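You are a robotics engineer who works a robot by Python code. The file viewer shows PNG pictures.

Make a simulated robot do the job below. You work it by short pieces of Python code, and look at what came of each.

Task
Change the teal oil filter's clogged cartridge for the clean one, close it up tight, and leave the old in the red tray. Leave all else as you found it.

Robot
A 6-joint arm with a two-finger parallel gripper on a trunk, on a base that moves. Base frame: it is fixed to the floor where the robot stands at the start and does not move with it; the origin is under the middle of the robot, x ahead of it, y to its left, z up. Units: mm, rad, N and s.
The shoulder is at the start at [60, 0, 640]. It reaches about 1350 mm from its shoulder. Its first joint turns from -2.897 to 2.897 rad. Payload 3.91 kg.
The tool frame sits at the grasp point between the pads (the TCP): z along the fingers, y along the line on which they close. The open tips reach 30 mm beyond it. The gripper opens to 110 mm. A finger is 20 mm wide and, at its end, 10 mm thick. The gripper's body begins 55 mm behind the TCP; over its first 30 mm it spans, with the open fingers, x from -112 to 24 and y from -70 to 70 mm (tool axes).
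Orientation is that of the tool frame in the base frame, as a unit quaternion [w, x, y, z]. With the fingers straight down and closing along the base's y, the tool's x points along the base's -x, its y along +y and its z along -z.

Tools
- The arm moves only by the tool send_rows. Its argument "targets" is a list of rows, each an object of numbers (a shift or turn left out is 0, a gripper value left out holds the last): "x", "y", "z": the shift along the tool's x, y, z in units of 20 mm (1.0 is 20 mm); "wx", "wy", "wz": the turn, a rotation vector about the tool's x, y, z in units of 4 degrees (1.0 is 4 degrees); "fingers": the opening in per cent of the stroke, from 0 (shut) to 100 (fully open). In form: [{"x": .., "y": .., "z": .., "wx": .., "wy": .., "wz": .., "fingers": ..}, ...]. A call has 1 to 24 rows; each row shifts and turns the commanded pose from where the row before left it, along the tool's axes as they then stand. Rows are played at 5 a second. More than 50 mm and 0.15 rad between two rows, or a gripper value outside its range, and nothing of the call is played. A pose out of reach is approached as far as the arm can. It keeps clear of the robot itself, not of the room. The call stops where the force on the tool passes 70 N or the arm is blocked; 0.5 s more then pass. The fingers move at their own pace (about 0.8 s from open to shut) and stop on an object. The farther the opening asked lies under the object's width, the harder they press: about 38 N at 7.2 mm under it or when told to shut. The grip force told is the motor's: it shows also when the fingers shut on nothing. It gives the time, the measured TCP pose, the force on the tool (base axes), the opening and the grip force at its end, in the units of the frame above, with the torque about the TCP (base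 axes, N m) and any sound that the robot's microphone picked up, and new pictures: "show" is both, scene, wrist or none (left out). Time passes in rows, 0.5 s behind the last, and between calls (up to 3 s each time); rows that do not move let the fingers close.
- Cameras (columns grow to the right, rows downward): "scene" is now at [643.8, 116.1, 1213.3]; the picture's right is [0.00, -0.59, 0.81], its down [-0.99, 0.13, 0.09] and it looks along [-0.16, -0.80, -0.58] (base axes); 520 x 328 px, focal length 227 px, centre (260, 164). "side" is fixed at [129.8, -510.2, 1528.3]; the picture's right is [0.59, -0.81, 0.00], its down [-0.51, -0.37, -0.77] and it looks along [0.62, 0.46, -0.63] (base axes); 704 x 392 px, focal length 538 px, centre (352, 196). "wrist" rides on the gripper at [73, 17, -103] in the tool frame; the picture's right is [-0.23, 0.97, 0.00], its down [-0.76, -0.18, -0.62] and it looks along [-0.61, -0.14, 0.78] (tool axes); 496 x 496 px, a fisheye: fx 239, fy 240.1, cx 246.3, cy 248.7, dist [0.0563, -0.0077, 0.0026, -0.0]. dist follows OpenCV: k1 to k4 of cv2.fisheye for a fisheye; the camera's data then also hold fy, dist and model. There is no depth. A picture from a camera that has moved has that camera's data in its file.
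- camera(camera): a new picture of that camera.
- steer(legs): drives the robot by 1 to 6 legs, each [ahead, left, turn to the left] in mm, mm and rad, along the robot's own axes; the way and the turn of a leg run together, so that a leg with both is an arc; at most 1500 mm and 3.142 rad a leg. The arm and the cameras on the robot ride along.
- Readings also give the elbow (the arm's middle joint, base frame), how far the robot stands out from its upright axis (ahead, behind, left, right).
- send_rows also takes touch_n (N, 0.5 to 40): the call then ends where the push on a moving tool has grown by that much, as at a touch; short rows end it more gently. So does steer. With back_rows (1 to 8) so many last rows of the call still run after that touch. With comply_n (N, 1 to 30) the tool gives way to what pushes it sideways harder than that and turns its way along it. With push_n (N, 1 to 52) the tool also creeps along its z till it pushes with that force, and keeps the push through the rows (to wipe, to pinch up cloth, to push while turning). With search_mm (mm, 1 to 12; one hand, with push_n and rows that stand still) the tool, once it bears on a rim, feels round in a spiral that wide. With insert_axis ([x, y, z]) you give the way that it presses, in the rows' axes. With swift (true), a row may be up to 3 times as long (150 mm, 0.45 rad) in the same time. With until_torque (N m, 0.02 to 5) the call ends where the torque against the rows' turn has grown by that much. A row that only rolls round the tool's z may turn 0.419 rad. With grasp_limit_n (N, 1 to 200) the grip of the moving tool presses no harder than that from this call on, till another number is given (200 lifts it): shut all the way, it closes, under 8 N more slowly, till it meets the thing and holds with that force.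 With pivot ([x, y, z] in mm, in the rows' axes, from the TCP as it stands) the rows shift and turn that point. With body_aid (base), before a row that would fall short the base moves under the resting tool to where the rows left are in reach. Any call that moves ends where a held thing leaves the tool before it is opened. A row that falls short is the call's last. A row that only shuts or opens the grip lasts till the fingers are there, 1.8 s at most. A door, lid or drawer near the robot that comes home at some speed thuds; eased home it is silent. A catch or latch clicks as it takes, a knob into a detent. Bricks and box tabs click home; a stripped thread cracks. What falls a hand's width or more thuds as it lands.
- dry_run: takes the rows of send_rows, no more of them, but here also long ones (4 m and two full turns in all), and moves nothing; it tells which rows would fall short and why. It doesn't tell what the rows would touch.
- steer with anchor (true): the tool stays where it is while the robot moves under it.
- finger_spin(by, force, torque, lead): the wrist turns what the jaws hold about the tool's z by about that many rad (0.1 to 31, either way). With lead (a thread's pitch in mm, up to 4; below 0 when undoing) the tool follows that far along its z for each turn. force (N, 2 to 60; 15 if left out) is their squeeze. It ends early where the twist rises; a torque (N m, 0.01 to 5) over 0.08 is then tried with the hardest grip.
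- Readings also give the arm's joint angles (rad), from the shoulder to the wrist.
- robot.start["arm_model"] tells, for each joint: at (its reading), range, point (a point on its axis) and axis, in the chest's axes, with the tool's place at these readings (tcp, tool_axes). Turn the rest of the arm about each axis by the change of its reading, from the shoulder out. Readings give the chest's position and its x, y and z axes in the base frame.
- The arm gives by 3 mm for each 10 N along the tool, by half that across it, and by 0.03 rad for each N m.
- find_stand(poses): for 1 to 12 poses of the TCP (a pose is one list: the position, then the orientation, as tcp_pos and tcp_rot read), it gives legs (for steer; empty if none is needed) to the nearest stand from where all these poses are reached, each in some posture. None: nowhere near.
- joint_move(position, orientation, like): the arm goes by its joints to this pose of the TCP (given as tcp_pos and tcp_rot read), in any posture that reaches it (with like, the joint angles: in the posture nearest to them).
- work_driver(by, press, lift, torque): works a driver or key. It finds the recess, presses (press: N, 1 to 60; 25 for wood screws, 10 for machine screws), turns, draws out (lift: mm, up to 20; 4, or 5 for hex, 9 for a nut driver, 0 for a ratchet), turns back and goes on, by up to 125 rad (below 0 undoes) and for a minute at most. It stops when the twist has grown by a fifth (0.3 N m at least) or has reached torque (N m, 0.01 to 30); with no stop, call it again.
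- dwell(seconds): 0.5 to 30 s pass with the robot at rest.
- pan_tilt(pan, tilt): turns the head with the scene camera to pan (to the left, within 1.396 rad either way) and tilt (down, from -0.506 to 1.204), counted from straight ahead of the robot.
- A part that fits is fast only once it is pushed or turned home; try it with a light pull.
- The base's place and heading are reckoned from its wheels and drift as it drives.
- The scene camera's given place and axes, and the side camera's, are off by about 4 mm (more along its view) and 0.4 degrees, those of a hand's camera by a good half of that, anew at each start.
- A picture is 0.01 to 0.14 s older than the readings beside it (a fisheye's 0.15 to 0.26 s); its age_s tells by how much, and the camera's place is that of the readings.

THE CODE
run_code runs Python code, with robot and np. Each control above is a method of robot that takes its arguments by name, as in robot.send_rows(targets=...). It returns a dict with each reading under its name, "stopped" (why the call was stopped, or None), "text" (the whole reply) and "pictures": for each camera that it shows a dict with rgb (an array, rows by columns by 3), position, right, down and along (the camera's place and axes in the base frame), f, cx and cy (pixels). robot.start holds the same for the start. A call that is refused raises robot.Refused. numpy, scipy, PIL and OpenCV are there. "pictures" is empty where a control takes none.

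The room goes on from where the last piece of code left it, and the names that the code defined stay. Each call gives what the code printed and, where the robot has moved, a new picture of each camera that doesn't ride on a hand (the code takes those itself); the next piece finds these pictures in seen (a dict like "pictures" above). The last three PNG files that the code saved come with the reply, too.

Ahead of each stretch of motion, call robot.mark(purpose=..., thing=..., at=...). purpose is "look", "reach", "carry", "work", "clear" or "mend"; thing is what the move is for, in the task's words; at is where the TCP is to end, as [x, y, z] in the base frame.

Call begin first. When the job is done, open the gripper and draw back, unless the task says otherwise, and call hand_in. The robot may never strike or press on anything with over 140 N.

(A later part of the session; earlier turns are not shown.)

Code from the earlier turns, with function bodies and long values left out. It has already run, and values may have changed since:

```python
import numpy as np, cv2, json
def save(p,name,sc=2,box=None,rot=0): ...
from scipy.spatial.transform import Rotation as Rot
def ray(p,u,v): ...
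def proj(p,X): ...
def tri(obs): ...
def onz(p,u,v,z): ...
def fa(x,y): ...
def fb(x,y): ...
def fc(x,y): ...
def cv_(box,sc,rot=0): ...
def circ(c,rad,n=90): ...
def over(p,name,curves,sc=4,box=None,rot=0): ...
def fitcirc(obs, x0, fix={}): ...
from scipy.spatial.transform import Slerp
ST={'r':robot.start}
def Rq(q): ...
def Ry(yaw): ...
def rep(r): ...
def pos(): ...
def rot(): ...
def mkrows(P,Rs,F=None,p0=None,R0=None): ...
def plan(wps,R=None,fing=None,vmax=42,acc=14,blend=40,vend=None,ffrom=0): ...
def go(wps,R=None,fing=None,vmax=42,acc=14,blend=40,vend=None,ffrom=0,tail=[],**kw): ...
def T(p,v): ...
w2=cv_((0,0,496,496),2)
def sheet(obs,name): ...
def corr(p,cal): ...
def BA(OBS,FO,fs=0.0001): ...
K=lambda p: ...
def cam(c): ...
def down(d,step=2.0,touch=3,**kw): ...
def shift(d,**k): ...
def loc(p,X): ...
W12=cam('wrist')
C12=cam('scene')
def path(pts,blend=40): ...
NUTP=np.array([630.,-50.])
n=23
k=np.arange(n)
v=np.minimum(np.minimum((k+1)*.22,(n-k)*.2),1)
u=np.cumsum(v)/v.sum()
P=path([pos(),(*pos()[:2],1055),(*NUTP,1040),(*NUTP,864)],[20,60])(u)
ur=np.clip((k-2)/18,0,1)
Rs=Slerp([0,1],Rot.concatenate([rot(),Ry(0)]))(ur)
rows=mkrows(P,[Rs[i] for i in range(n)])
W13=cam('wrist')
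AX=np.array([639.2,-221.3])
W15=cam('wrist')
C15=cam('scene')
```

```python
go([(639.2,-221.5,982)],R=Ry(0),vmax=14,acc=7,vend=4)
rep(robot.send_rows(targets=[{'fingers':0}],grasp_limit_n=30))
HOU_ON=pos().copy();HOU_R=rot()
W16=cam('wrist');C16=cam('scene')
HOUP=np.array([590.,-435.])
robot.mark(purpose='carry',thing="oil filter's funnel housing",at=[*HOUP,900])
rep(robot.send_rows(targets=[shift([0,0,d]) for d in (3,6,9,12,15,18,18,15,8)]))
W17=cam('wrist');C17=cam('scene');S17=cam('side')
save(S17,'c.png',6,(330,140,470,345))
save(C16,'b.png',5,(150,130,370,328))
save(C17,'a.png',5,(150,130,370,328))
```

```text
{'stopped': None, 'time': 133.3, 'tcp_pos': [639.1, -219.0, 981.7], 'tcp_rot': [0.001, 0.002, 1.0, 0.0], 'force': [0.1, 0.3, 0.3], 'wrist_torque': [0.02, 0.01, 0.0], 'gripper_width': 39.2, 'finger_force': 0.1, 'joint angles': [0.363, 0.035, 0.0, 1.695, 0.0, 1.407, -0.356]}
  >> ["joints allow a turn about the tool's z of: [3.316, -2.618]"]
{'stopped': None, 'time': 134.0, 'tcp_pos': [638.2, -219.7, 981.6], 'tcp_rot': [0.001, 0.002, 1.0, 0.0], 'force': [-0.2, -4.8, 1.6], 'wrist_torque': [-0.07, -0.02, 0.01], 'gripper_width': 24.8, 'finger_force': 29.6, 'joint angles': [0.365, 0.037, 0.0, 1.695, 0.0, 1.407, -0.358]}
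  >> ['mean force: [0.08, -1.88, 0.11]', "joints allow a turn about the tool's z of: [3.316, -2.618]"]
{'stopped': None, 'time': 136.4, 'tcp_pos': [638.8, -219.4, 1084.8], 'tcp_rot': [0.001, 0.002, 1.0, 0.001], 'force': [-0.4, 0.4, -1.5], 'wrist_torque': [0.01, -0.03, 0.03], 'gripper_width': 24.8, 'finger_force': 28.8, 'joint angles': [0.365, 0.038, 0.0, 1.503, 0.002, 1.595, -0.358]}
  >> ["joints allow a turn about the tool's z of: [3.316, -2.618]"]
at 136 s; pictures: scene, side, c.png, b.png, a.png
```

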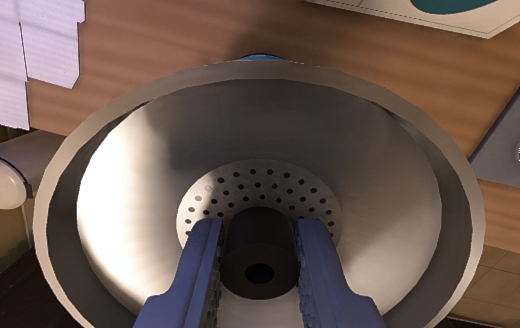

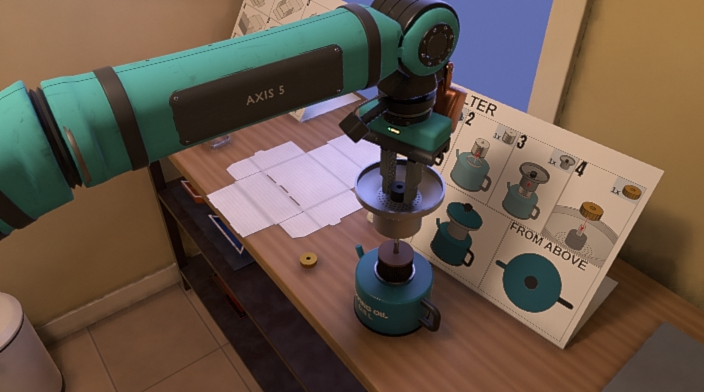

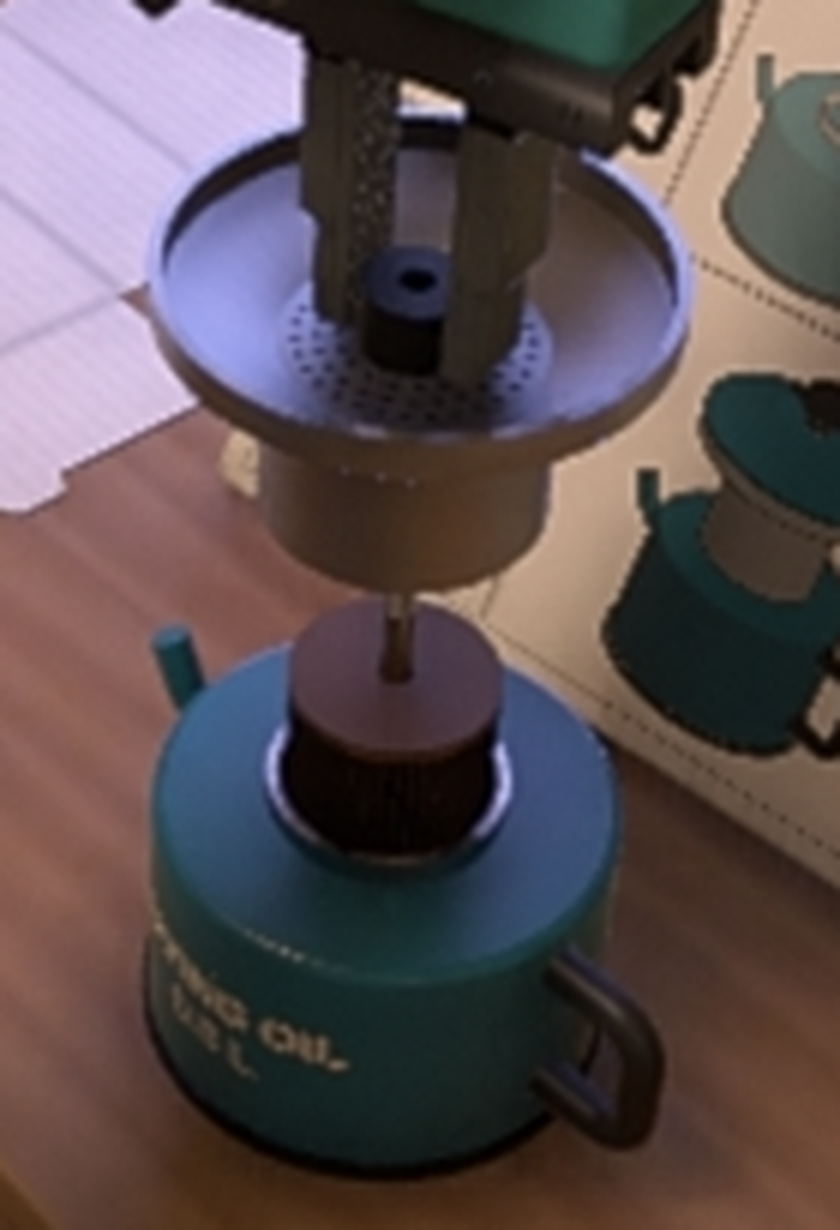

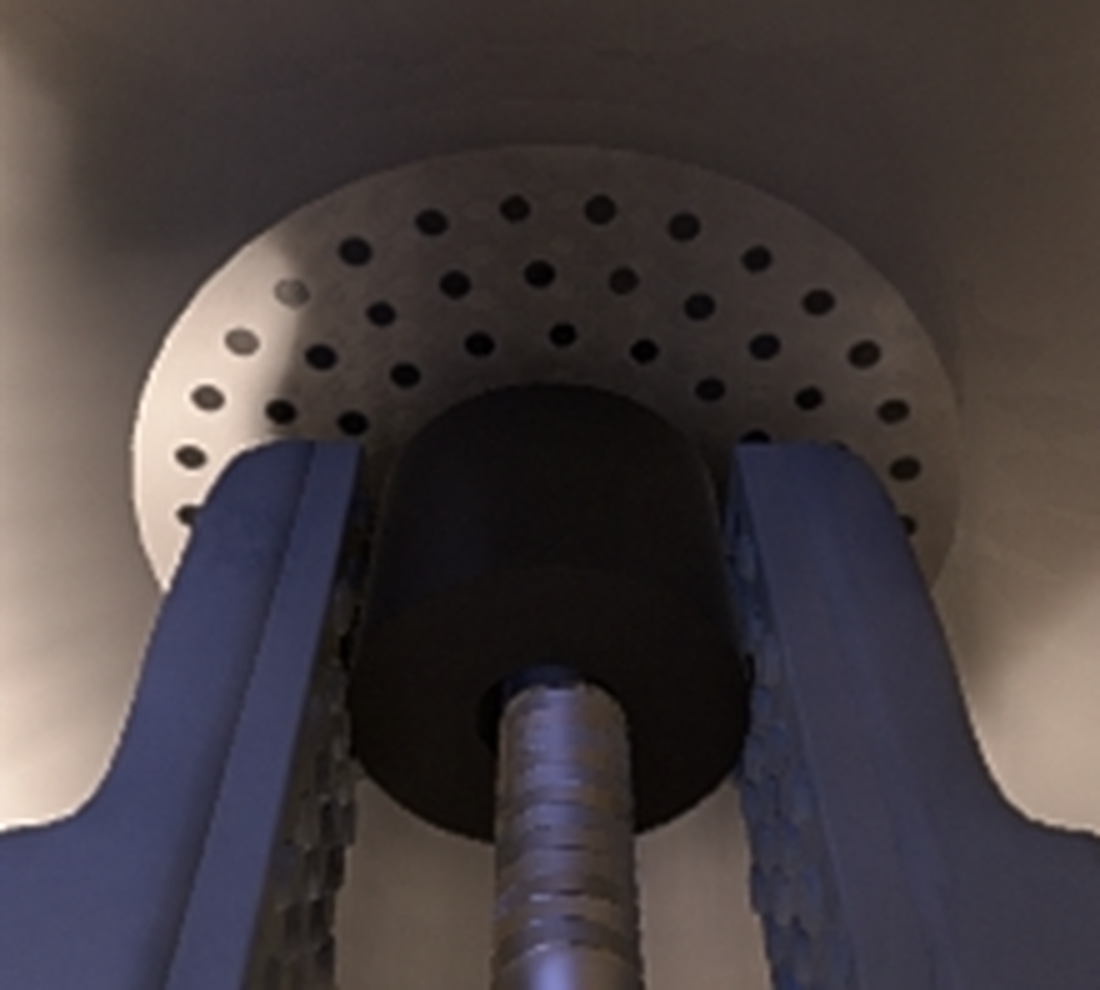

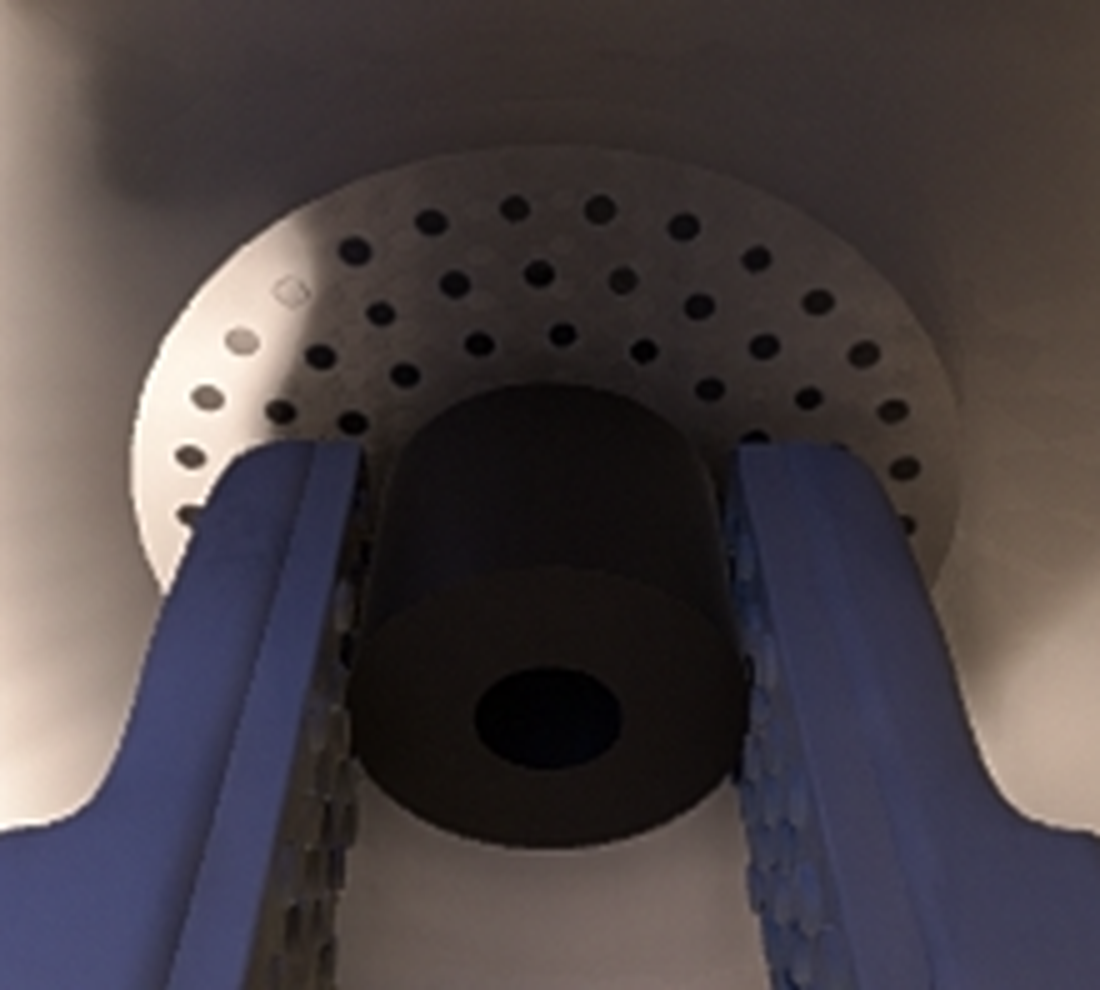

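```python
go([(*HOUP,1088),(*HOUP,914)],R=Ry(0),blend=80,vmax=40,acc=12,vend=9)
down(24,2,3)
W18=cam('wrist');C18=cam('scene');S18=cam('side')
over(K(S17),'a.png',[circ((*AX,938),26.5),circ((*AX,908),31)],9,(345,220,450,320))
```

```text
{'stopped': None, 'time': 139.6, 'tcp_pos': [591.2, -436.2, 914.3], 'tcp_rot': [0.0, 0.002, 1.0, 0.001], 'force': [-0.1, -0.6, -1.5], 'wrist_torque': [0.03, -0.03, 0.01], 'gripper_width': 24.8, 'finger_force': 29.3, 'joint angles': [0.689, 0.162, 0.0, 1.667, 0.002, 1.307, -0.684]}
  >> ["joints allow a turn about the tool's z of: [3.665, -2.269]"]
{'stopped': "stopped in row 10: the force on the tool changed by as much as was asked; the commanded pose now lies on the row's line, as far along as the tool got", 'time': 142.0, 'tcp_pos': [589.7, -435.6, 900.6], 'tcp_rot': [0.001, 0.002, 1.0, 0.0], 'force': [-0.1, -0.1, 0.6], 'wrist_torque': [-0.04, -0.03, 0.03], 'gripper_width': 24.8, 'finger_force': 29.5, 'joint angles': [0.689, 0.166, 0.0, 1.688, 0.002, 1.283, -0.684]}
  >> ["joints allow a turn about the tool's z of: [3.665, -2.269]", "stopped in row 10: the force on the tool changed by as much as was asked; the commanded pose now lies on the row's line, as far along as the tool got"]
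at 142 s; pictures: scene, side, a.png
```

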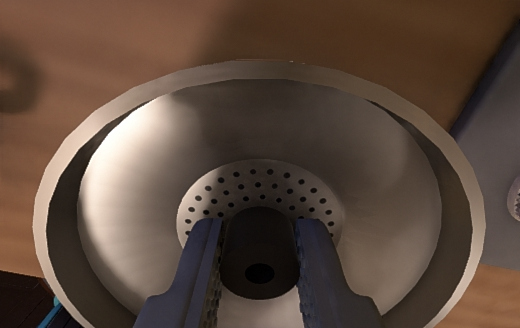

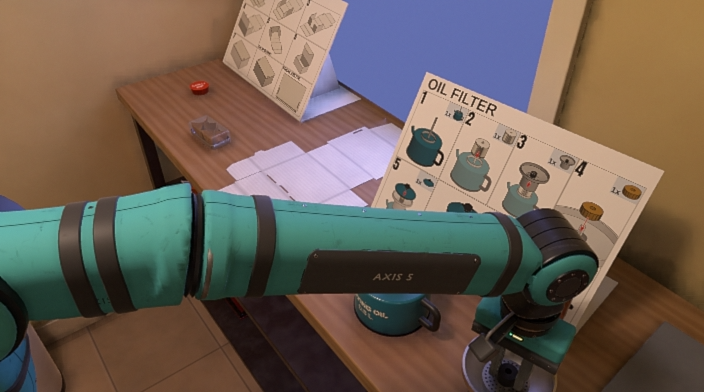

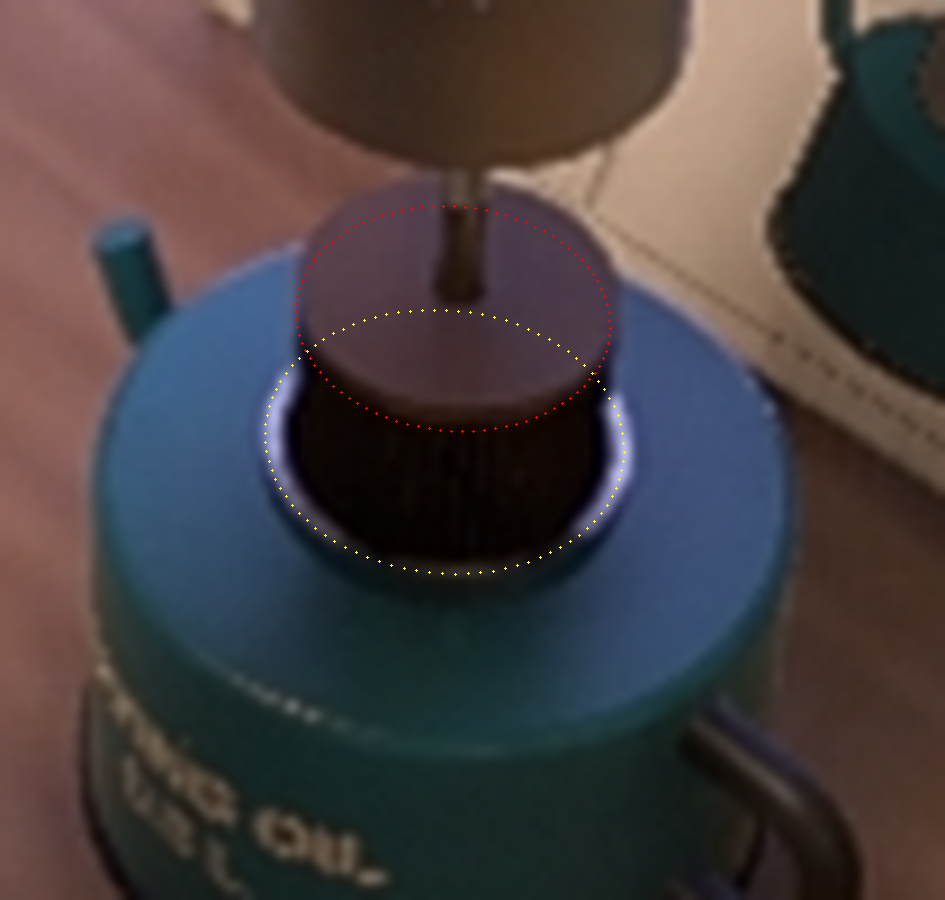

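```python
HOU_SET=pos().copy()
robot.mark(purpose='clear',thing="oil filter's funnel housing",at=[590,-435,1000])
rep(robot.send_rows(targets=[{'fingers':35}]))
robot.mark(purpose='reach',thing="clogged cartridge",at=[*AX,950])
go([(589.7,-435.6,1050),(*AX,1058),(*AX,990)],R=Ry(0),fing=68,ffrom=4,blend=50,vmax=40,vend=8)
W19=cam('wrist');C19=cam('scene')
over(K(C19),'b.png',[circ((*AX,985),3),circ((*AX,944.5),26.5)],4,(130,80,390,328))
over(K(W19),'a.png',[circ((*AX,985),3),circ((*AX,944.5),26.5)],6,(155,100,345,290))
```

```text
{'stopped': None, 'time': 142.6, 'tcp_pos': [590.2, -435.8, 899.6], 'tcp_rot': [0.0, -0.002, 1.0, 0.001], 'force': [0.7, -0.2, 0.6], 'wrist_torque': [-0.03, -0.05, -0.02], 'gripper_width': 39.1, 'finger_force': 0.0, 'joint angles': [0.689, 0.168, 0.0, 1.688, 0.002, 1.283, -0.693]}
  >> ['mean force: [-0.1, 0.04, -0.34]', "joints allow a turn about the tool's z of: [3.665, -2.269]"]
{'stopped': None, 'time': 145.8, 'tcp_pos': [641.1, -222.1, 991.2], 'tcp_rot': [-0.002, 0.002, 1.0, -0.001], 'force': [0.0, 1.2, -1.1], 'wrist_torque': [0.02, 0.02, -0.04], 'gripper_width': 75.0, 'finger_force': 0.0, 'joint angles': [0.365, 0.04, 0.0, 1.672, -0.002, 1.429, -0.358]}
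  >> ["joints allow a turn about the tool's z of: [3.316, -2.618]"]
at 146 s; pictures: scene, side, b.png, a.png
```

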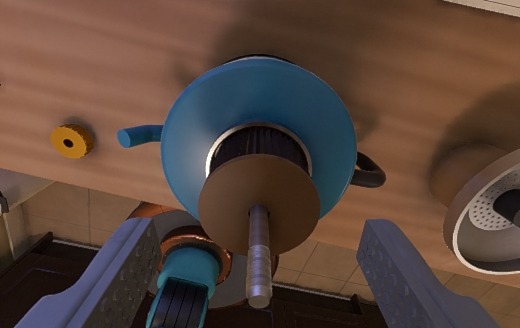

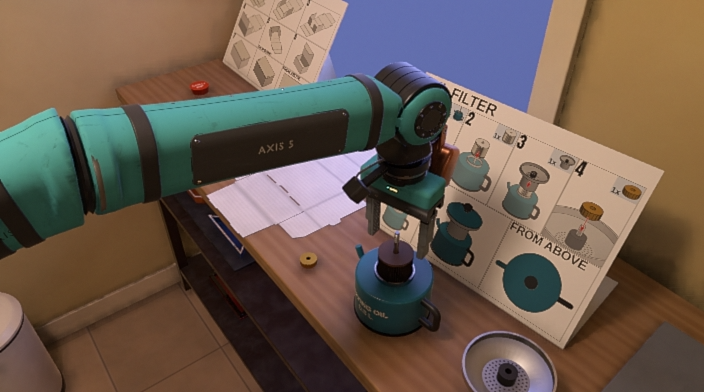

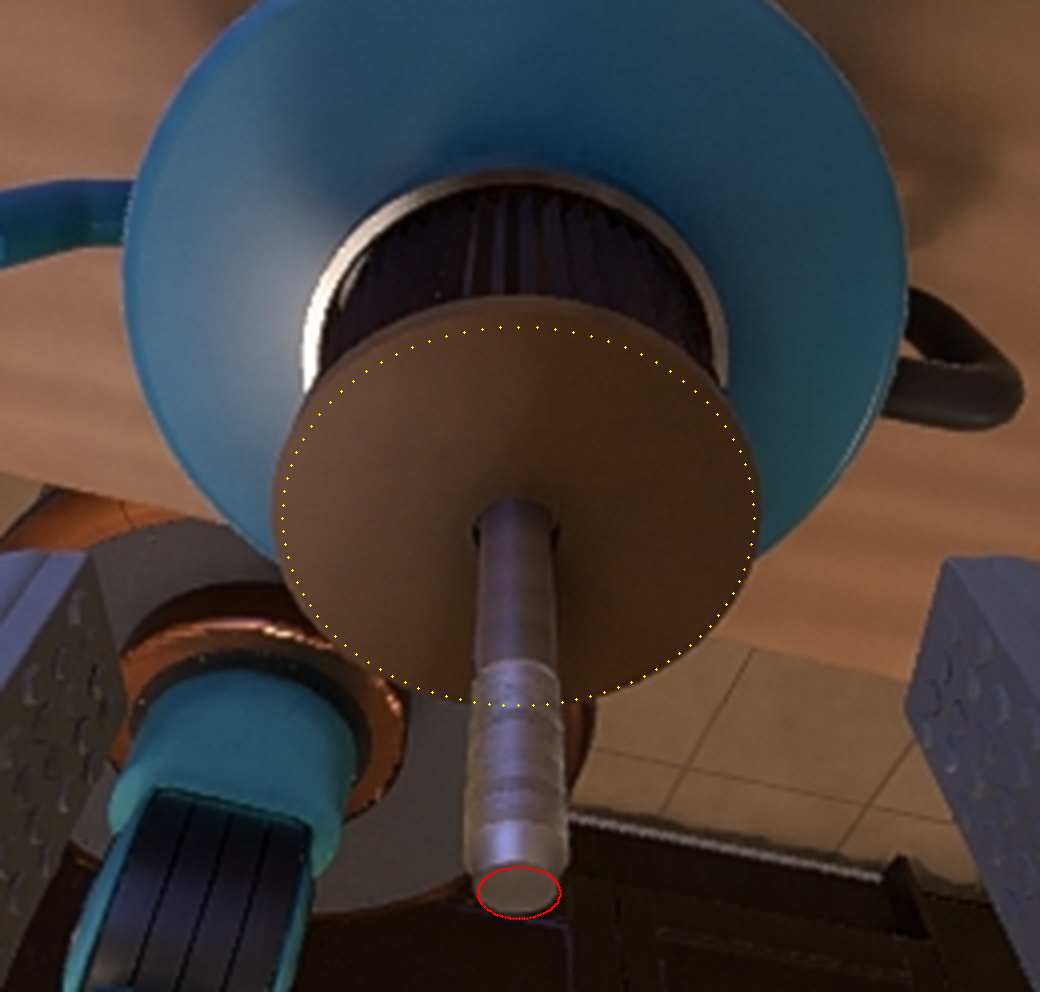

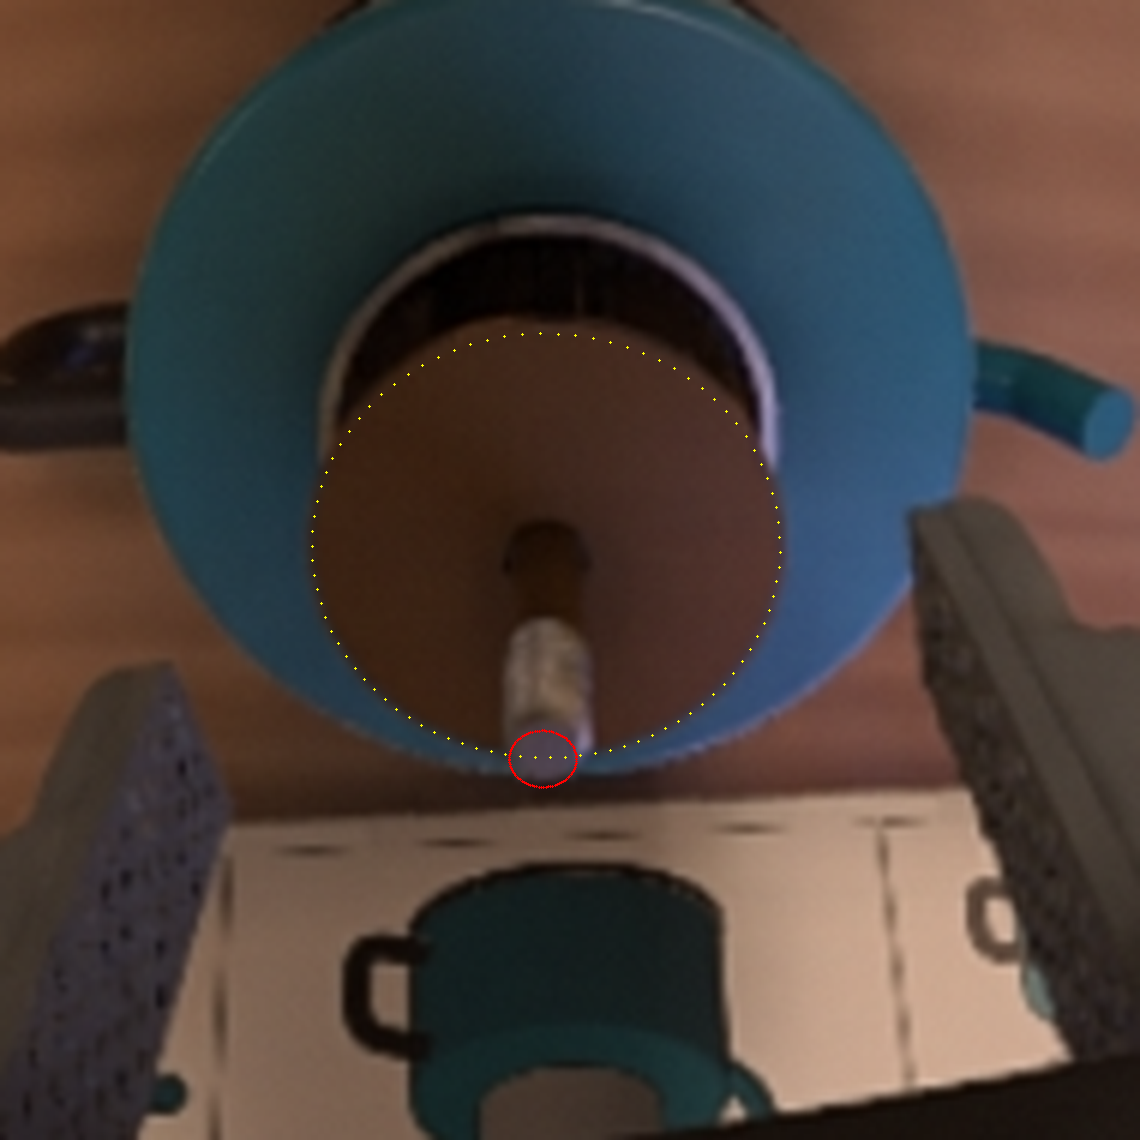

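```python
go([(639.3,-221.3,952)],R=Ry(0),vmax=14,acc=7,vend=4)
rep(robot.send_rows(targets=[{'fingers':0}],grasp_limit_n=18))
CART_ON=pos().copy()
W20=cam('wrist');C20=cam('scene')
TRAYP=np.array([531.,-852.])
robot.mark(purpose='carry',thing="clogged cartridge",at=[*TRAYP,885])
rep(robot.send_rows(targets=[shift([0,0,d]) for d in (3,6,9,12,15,18,18,16,12)]))
W21=cam('wrist');C21=cam('scene');S21=cam('side')
save(S21,'c.png',6,(330,140,470,345))
save(W21,'a.png',2)
```

```text
{'stopped': None, 'time': 147.5, 'tcp_pos': [640.2, -220.2, 951.7], 'tcp_rot': [-0.002, 0.002, 1.0, -0.001], 'force': [0.5, -0.4, -0.2], 'wrist_torque': [0.03, 0.02, 0.0], 'gripper_width': 75.0, 'finger_force': 0.2, 'joint angles': [0.363, 0.044, 0.0, 1.742, -0.002, 1.356, -0.356]}
  >> ["joints allow a turn about the tool's z of: [3.316, -2.618]"]
{'stopped': None, 'time': 149.2, 'tcp_pos': [640.0, -220.5, 951.9], 'tcp_rot': [-0.002, 0.0, 1.0, 0.0], 'force': [0.2, -1.3, 0.4], 'wrist_torque': [-0.05, -0.02, 0.0], 'gripper_width': 53.1, 'finger_force': 17.9, 'joint angles': [0.365, 0.044, 0.0, 1.742, 0.0, 1.356, -0.363]}
  >> ['mean force: [0.23, -0.35, 0.22]', "joints allow a turn about the tool's z of: [3.316, -2.618]"]
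{'stopped': None, 'time': 151.6, 'tcp_pos': [638.6, -218.0, 1061.0], 'tcp_rot': [-0.002, 0.0, 1.0, 0.0], 'force': [0.3, -0.2, -0.1], 'wrist_torque': [-0.01, 0.0, -0.04], 'gripper_width': 53.3, 'finger_force': 18.5, 'joint angles': [0.363, 0.037, 0.0, 1.55, 0.002, 1.555, -0.363]}
  >> ["joints allow a turn about the tool's z of: [3.316, -2.618]"]
at 152 s; pictures: scene, side, c.png, a.png
```

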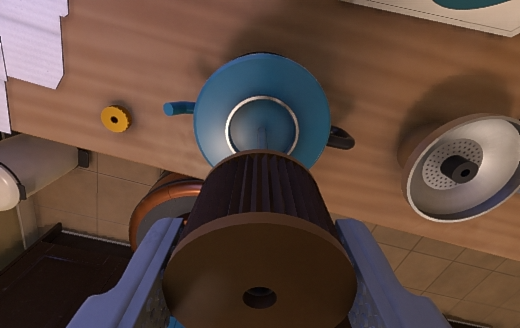

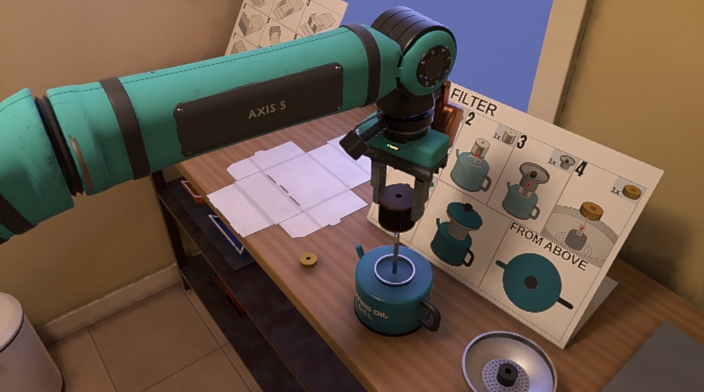

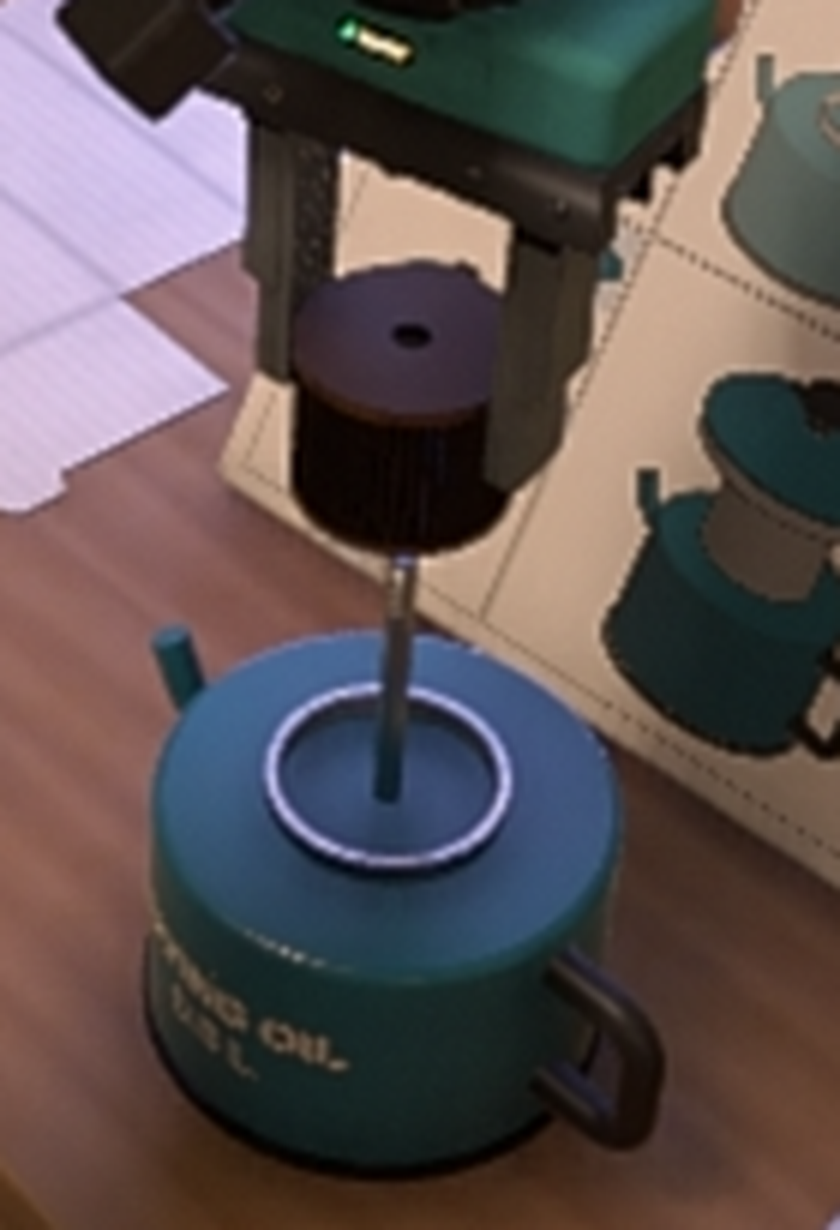

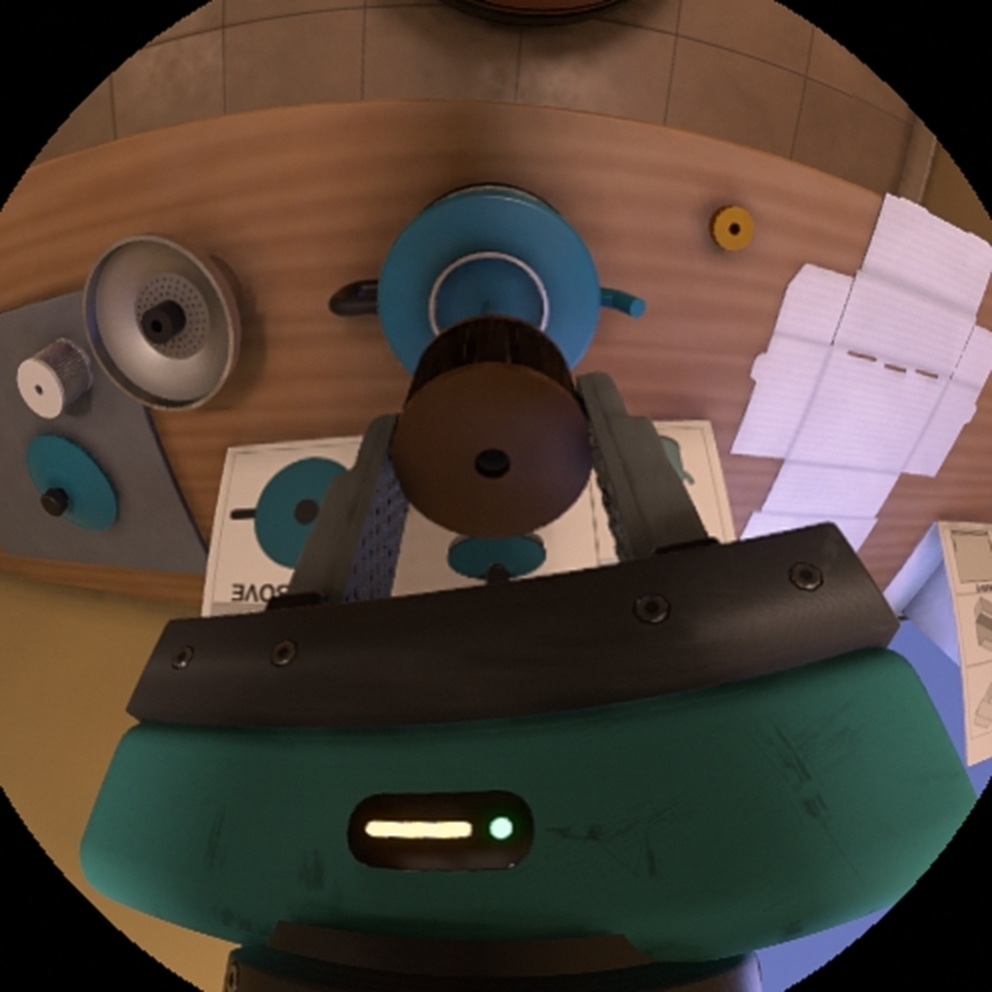

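```python
go([(615,-360,1061),(*TRAYP,1010),(*TRAYP,925)],R=Ry(0),blend=70,vmax=46,acc=13,vend=10)
W22=cam('wrist');C22=cam('scene')
save(W22,'a.png',2);save(C22,'b.png',2)
```

```text
{'stopped': None, 'time': 156.3, 'tcp_pos': [530.8, -855.9, 924.0], 'tcp_rot': [0.003, 0.0, 1.0, 0.0], 'force': [-0.1, 0.1, -0.2], 'wrist_torque': [0.01, 0.01, 0.02], 'gripper_width': 53.3, 'finger_force': 18.1, 'joint angles': [1.07, 0.723, 0.0, 0.785, 0.007, 1.627, -1.07]}
  >> ["joints allow a turn about the tool's z of: [4.014, -1.92]"]
at 156 s; pictures: scene, side, a.png, b.png
```

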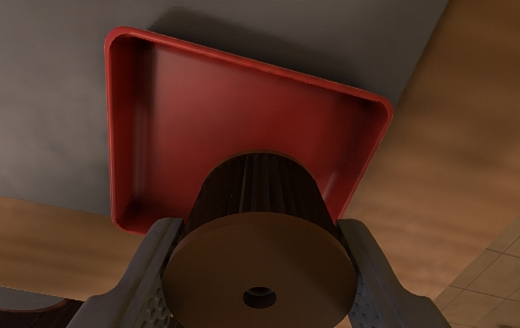

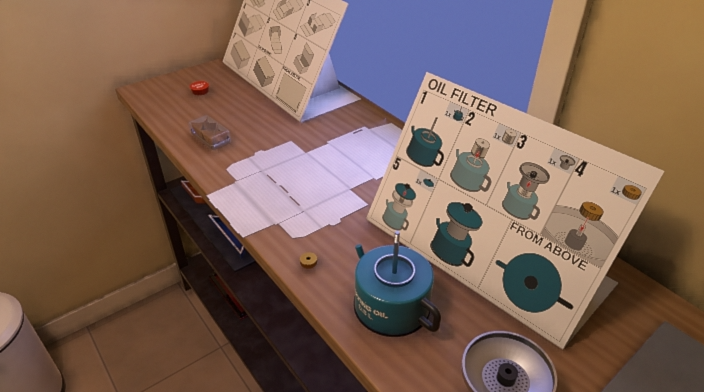

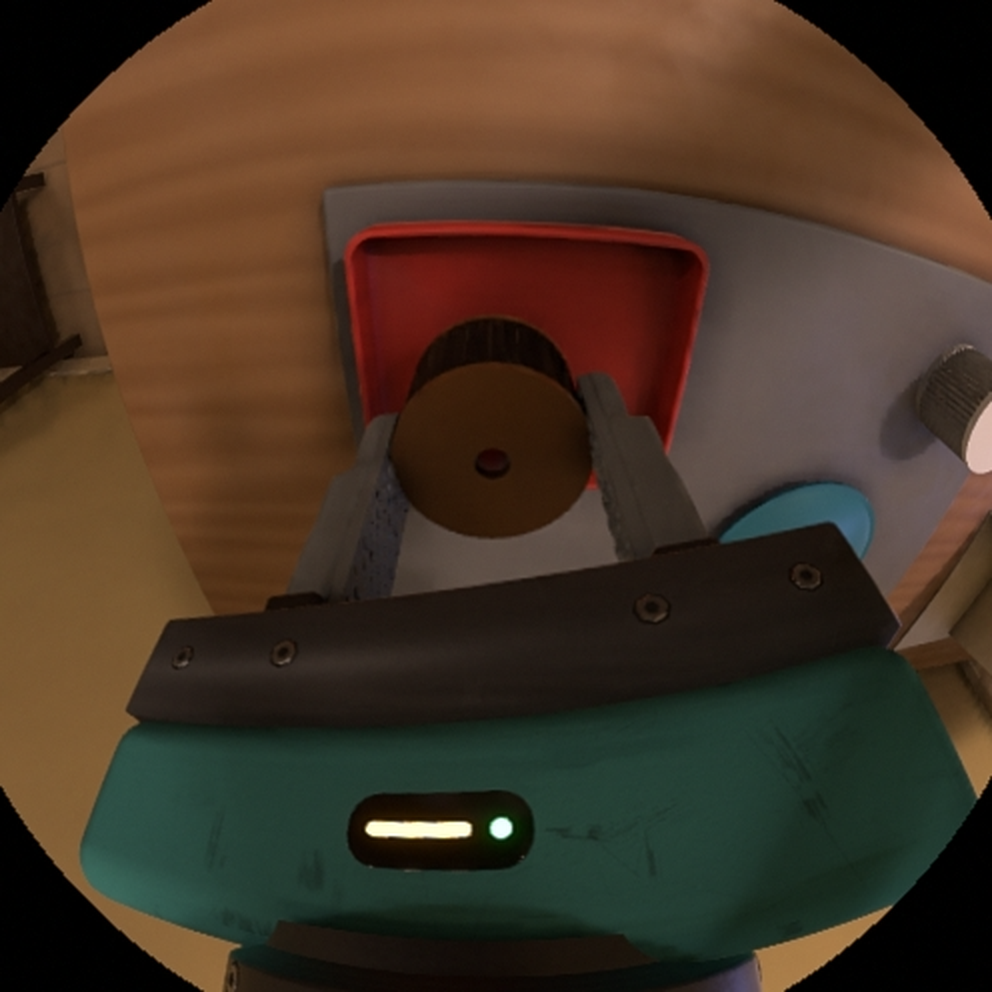

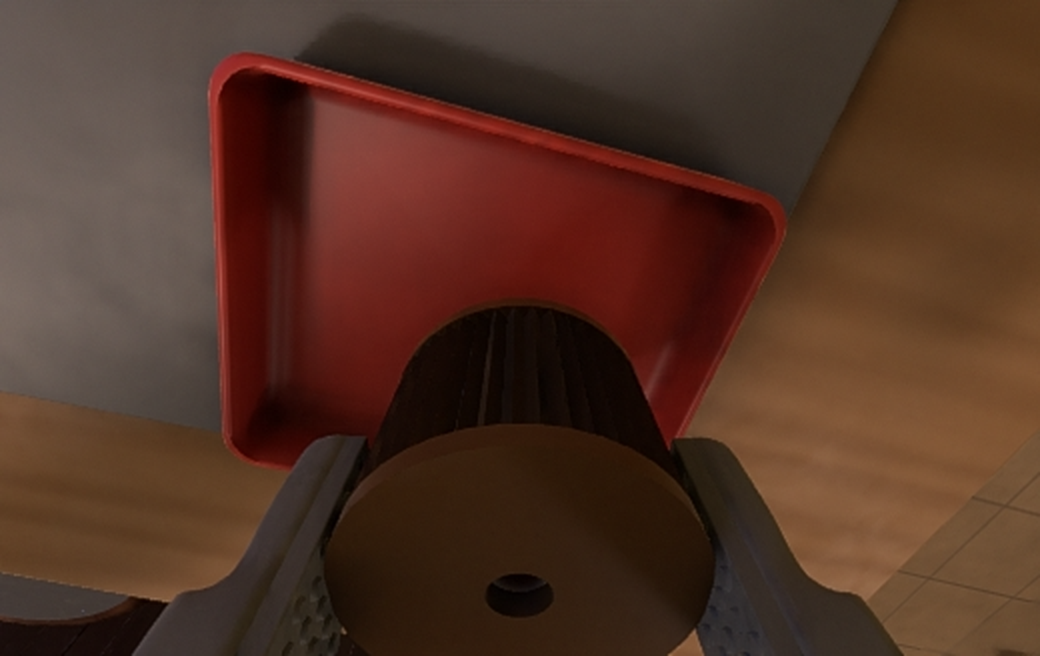

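```python
c2=cv_((0,0,520,328),2)
X,e=tri([(K(W22),*w2(703,248)),(K(C22),*c2(230,456))]);print(X,e)
q=[onz(K(W22),*w2(703,248),X[2]),onz(K(W22),*w2(351,238),X[2]),onz(K(C22),*c2(220,62),X[2]),onz(K(C22),*c2(783,207),X[2])]
print(q,np.mean(q,0))
h=tri([(K(W22),*w2(492,463)),(K(C22),*c2(519,595))]);print(h,loc(W22,h[0]))
b=fitcirc([(K(W22),[w2(495,315),w2(440,340),w2(555,340)]),(K(C22),[c2(520,298),c2(430,337),c2(610,337)])],[531,-856,870,27.5],{3:27.5});print(b,loc(W22,b[0]))
print(onz(K(W22),*w2(918,400),825))
```

```text
[ 499.9 -770.2  853.6] [array([1.7, 0.5]), array([ 2.6, -0.1])]
[array([ 499.3, -771.6,  853.6]), array([ 470.9, -892. ,  853.6]), array([ 602.3, -794.4,  853.6]), array([ 574.4, -915.8,  853.6])] [ 536.725 -843.45   853.6  ]
(array([ 531.2, -855.5,  917.7]), [array([ 0.3, -0.1]), array([0.6, 0.1])]) [-0.4  0.4  6.3]
(array([ 532. , -854.8,  875. ,   27.5]), array([ 0.4, -0.8,  0.2,  0.6, -1. , -0.1])) [-0.9  1.1 49. ]
[ 600.5 -618.3  825. ]
at 156 s; pictures: none, as the robot has not moved
```

```python
go([(535,-845,892)],R=Ry(0),vmax=14,acc=8,vend=6)
down(22,2,3)
W23=cam('wrist')
save(W23,'a.png',2)
```

```text
{'stopped': None, 'time': 157.8, 'tcp_pos': [535.2, -842.8, 892.1], 'tcp_rot': [-0.003, 0.001, 1.0, 0.001], 'force': [-0.1, 0.5, -0.6], 'wrist_torque': [0.0, 0.01, 0.03], 'gripper_width': 53.3, 'finger_force': 18.5, 'joint angles': [1.058, 0.693, 0.0, 0.895, -0.002, 1.552, -1.058]}
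  >> ["joints allow a turn about the tool's z of: [4.014, -1.92]"]
{'stopped': "stopped in row 6: the force on the tool changed by as much as was asked; the commanded pose now lies on the row's line, as far along as the tool got", 'time': 159.5, 'tcp_pos': [534.4, -842.6, 886.2], 'tcp_rot': [-0.002, 0.001, 1.0, 0.001], 'force': [-0.2, 0.7, -0.3], 'wrist_torque': [0.0, 0.01, -0.01], 'gripper_width': 53.3, 'finger_force': 18.5, 'joint angles': [1.058, 0.693, 0.0, 0.908, -0.002, 1.539, -1.058]}
  >> ["joints allow a turn about the tool's z of: [4.014, -1.92]", "stopped in row 6: the force on the tool changed by as much as was asked; the commanded pose now lies on the row's line, as far along as the tool got"]
at 159 s; pictures: scene, side, a.png
```

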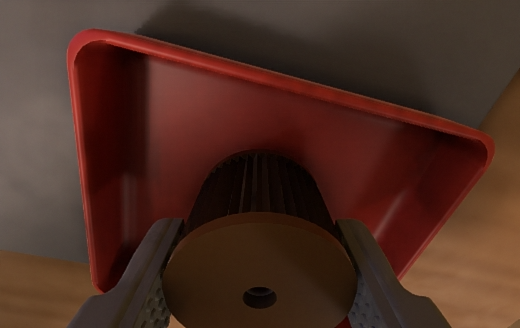

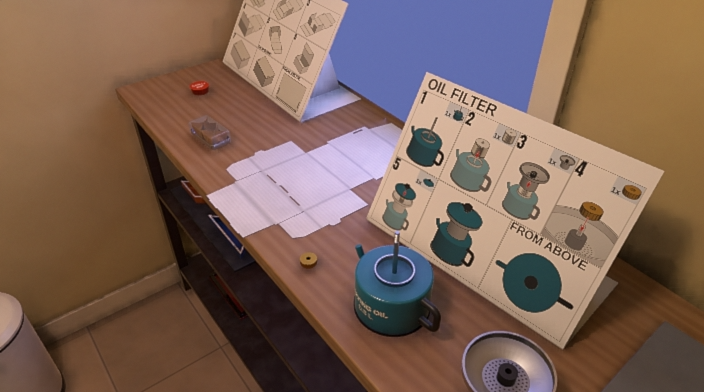

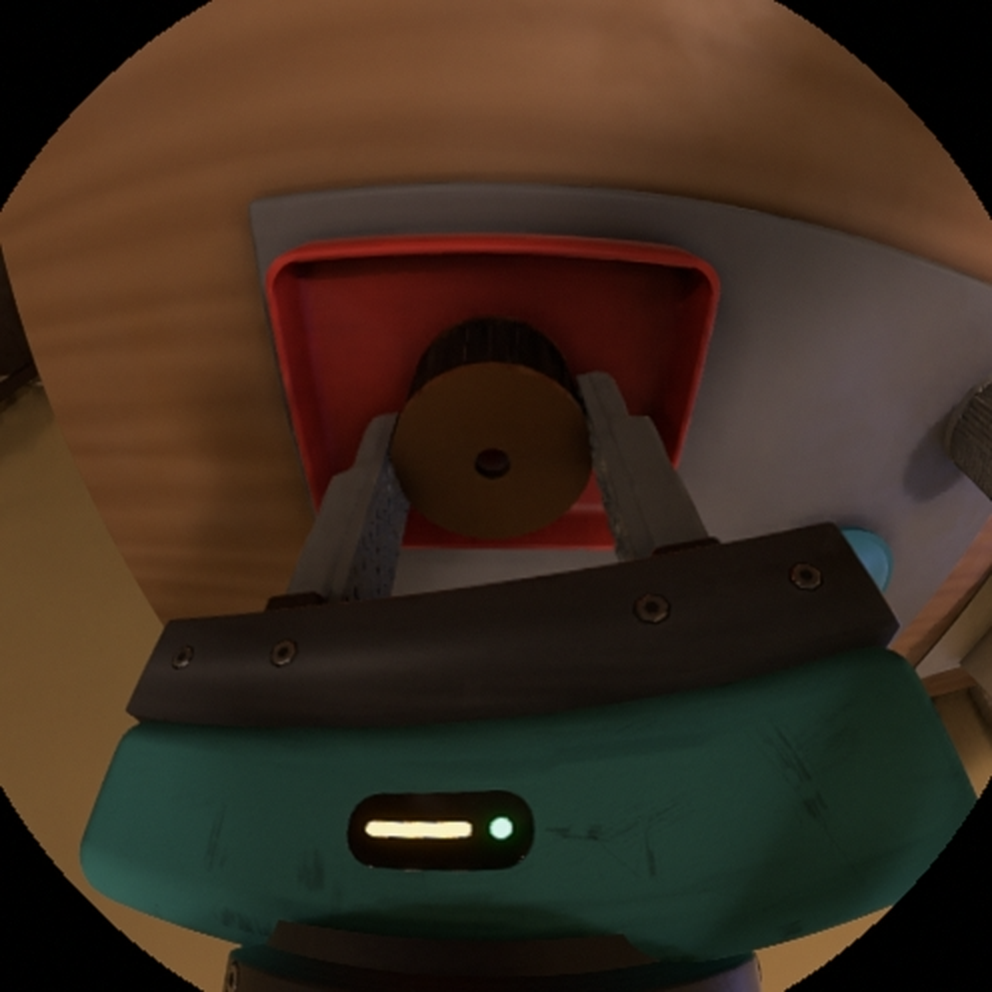

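```python
robot.mark(purpose='clear',thing="clogged cartridge",at=[534,-843,950])
rep(robot.send_rows(targets=[{'fingers':68}]))
W24=cam('wrist')
robot.mark(purpose='reach',thing="clean cartridge",at=[591,-599,882])
go([(534.4,-842.6,965),(591,-599,965),(591,-599,922)],R=Ry(0),blend=35,vmax=40,acc=13,vend=8)
W25=cam('wrist');C25=cam('scene')
save(W25,'a.png',2);save(C25,'b.png',4,(130,80,390,328));save(W25,'c.png',6,(155,100,345,290))
```

```text
{'stopped': None, 'time': 160.0, 'tcp_pos': [534.4, -842.5, 886.3], 'tcp_rot': [-0.003, 0.001, 1.0, 0.002], 'force': [0.6, -0.4, 0.2], 'wrist_torque': [-0.01, 0.0, -0.01], 'gripper_width': 75.2, 'finger_force': 0.0, 'joint angles': [1.058, 0.693, 0.0, 0.908, -0.002, 1.541, -1.058]}
  >> ['mean force: [-0.03, -0.05, -0.07]', "joints allow a turn about the tool's z of: [4.014, -1.92]"]
{'stopped': None, 'time': 163.1, 'tcp_pos': [590.9, -600.3, 920.1], 'tcp_rot': [0.001, 0.0, 1.0, 0.001], 'force': [0.6, 0.3, -0.1], 'wrist_torque': [-0.03, 0.01, -0.02], 'gripper_width': 75.2, 'finger_force': 0.0, 'joint angles': [0.848, 0.354, 0.0, 1.393, 0.003, 1.391, -0.848]}
  >> ["joints allow a turn about the tool's z of: [3.84, -2.094]"]
at 163 s; pictures: scene, side, a.png, b.png, c.png
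```

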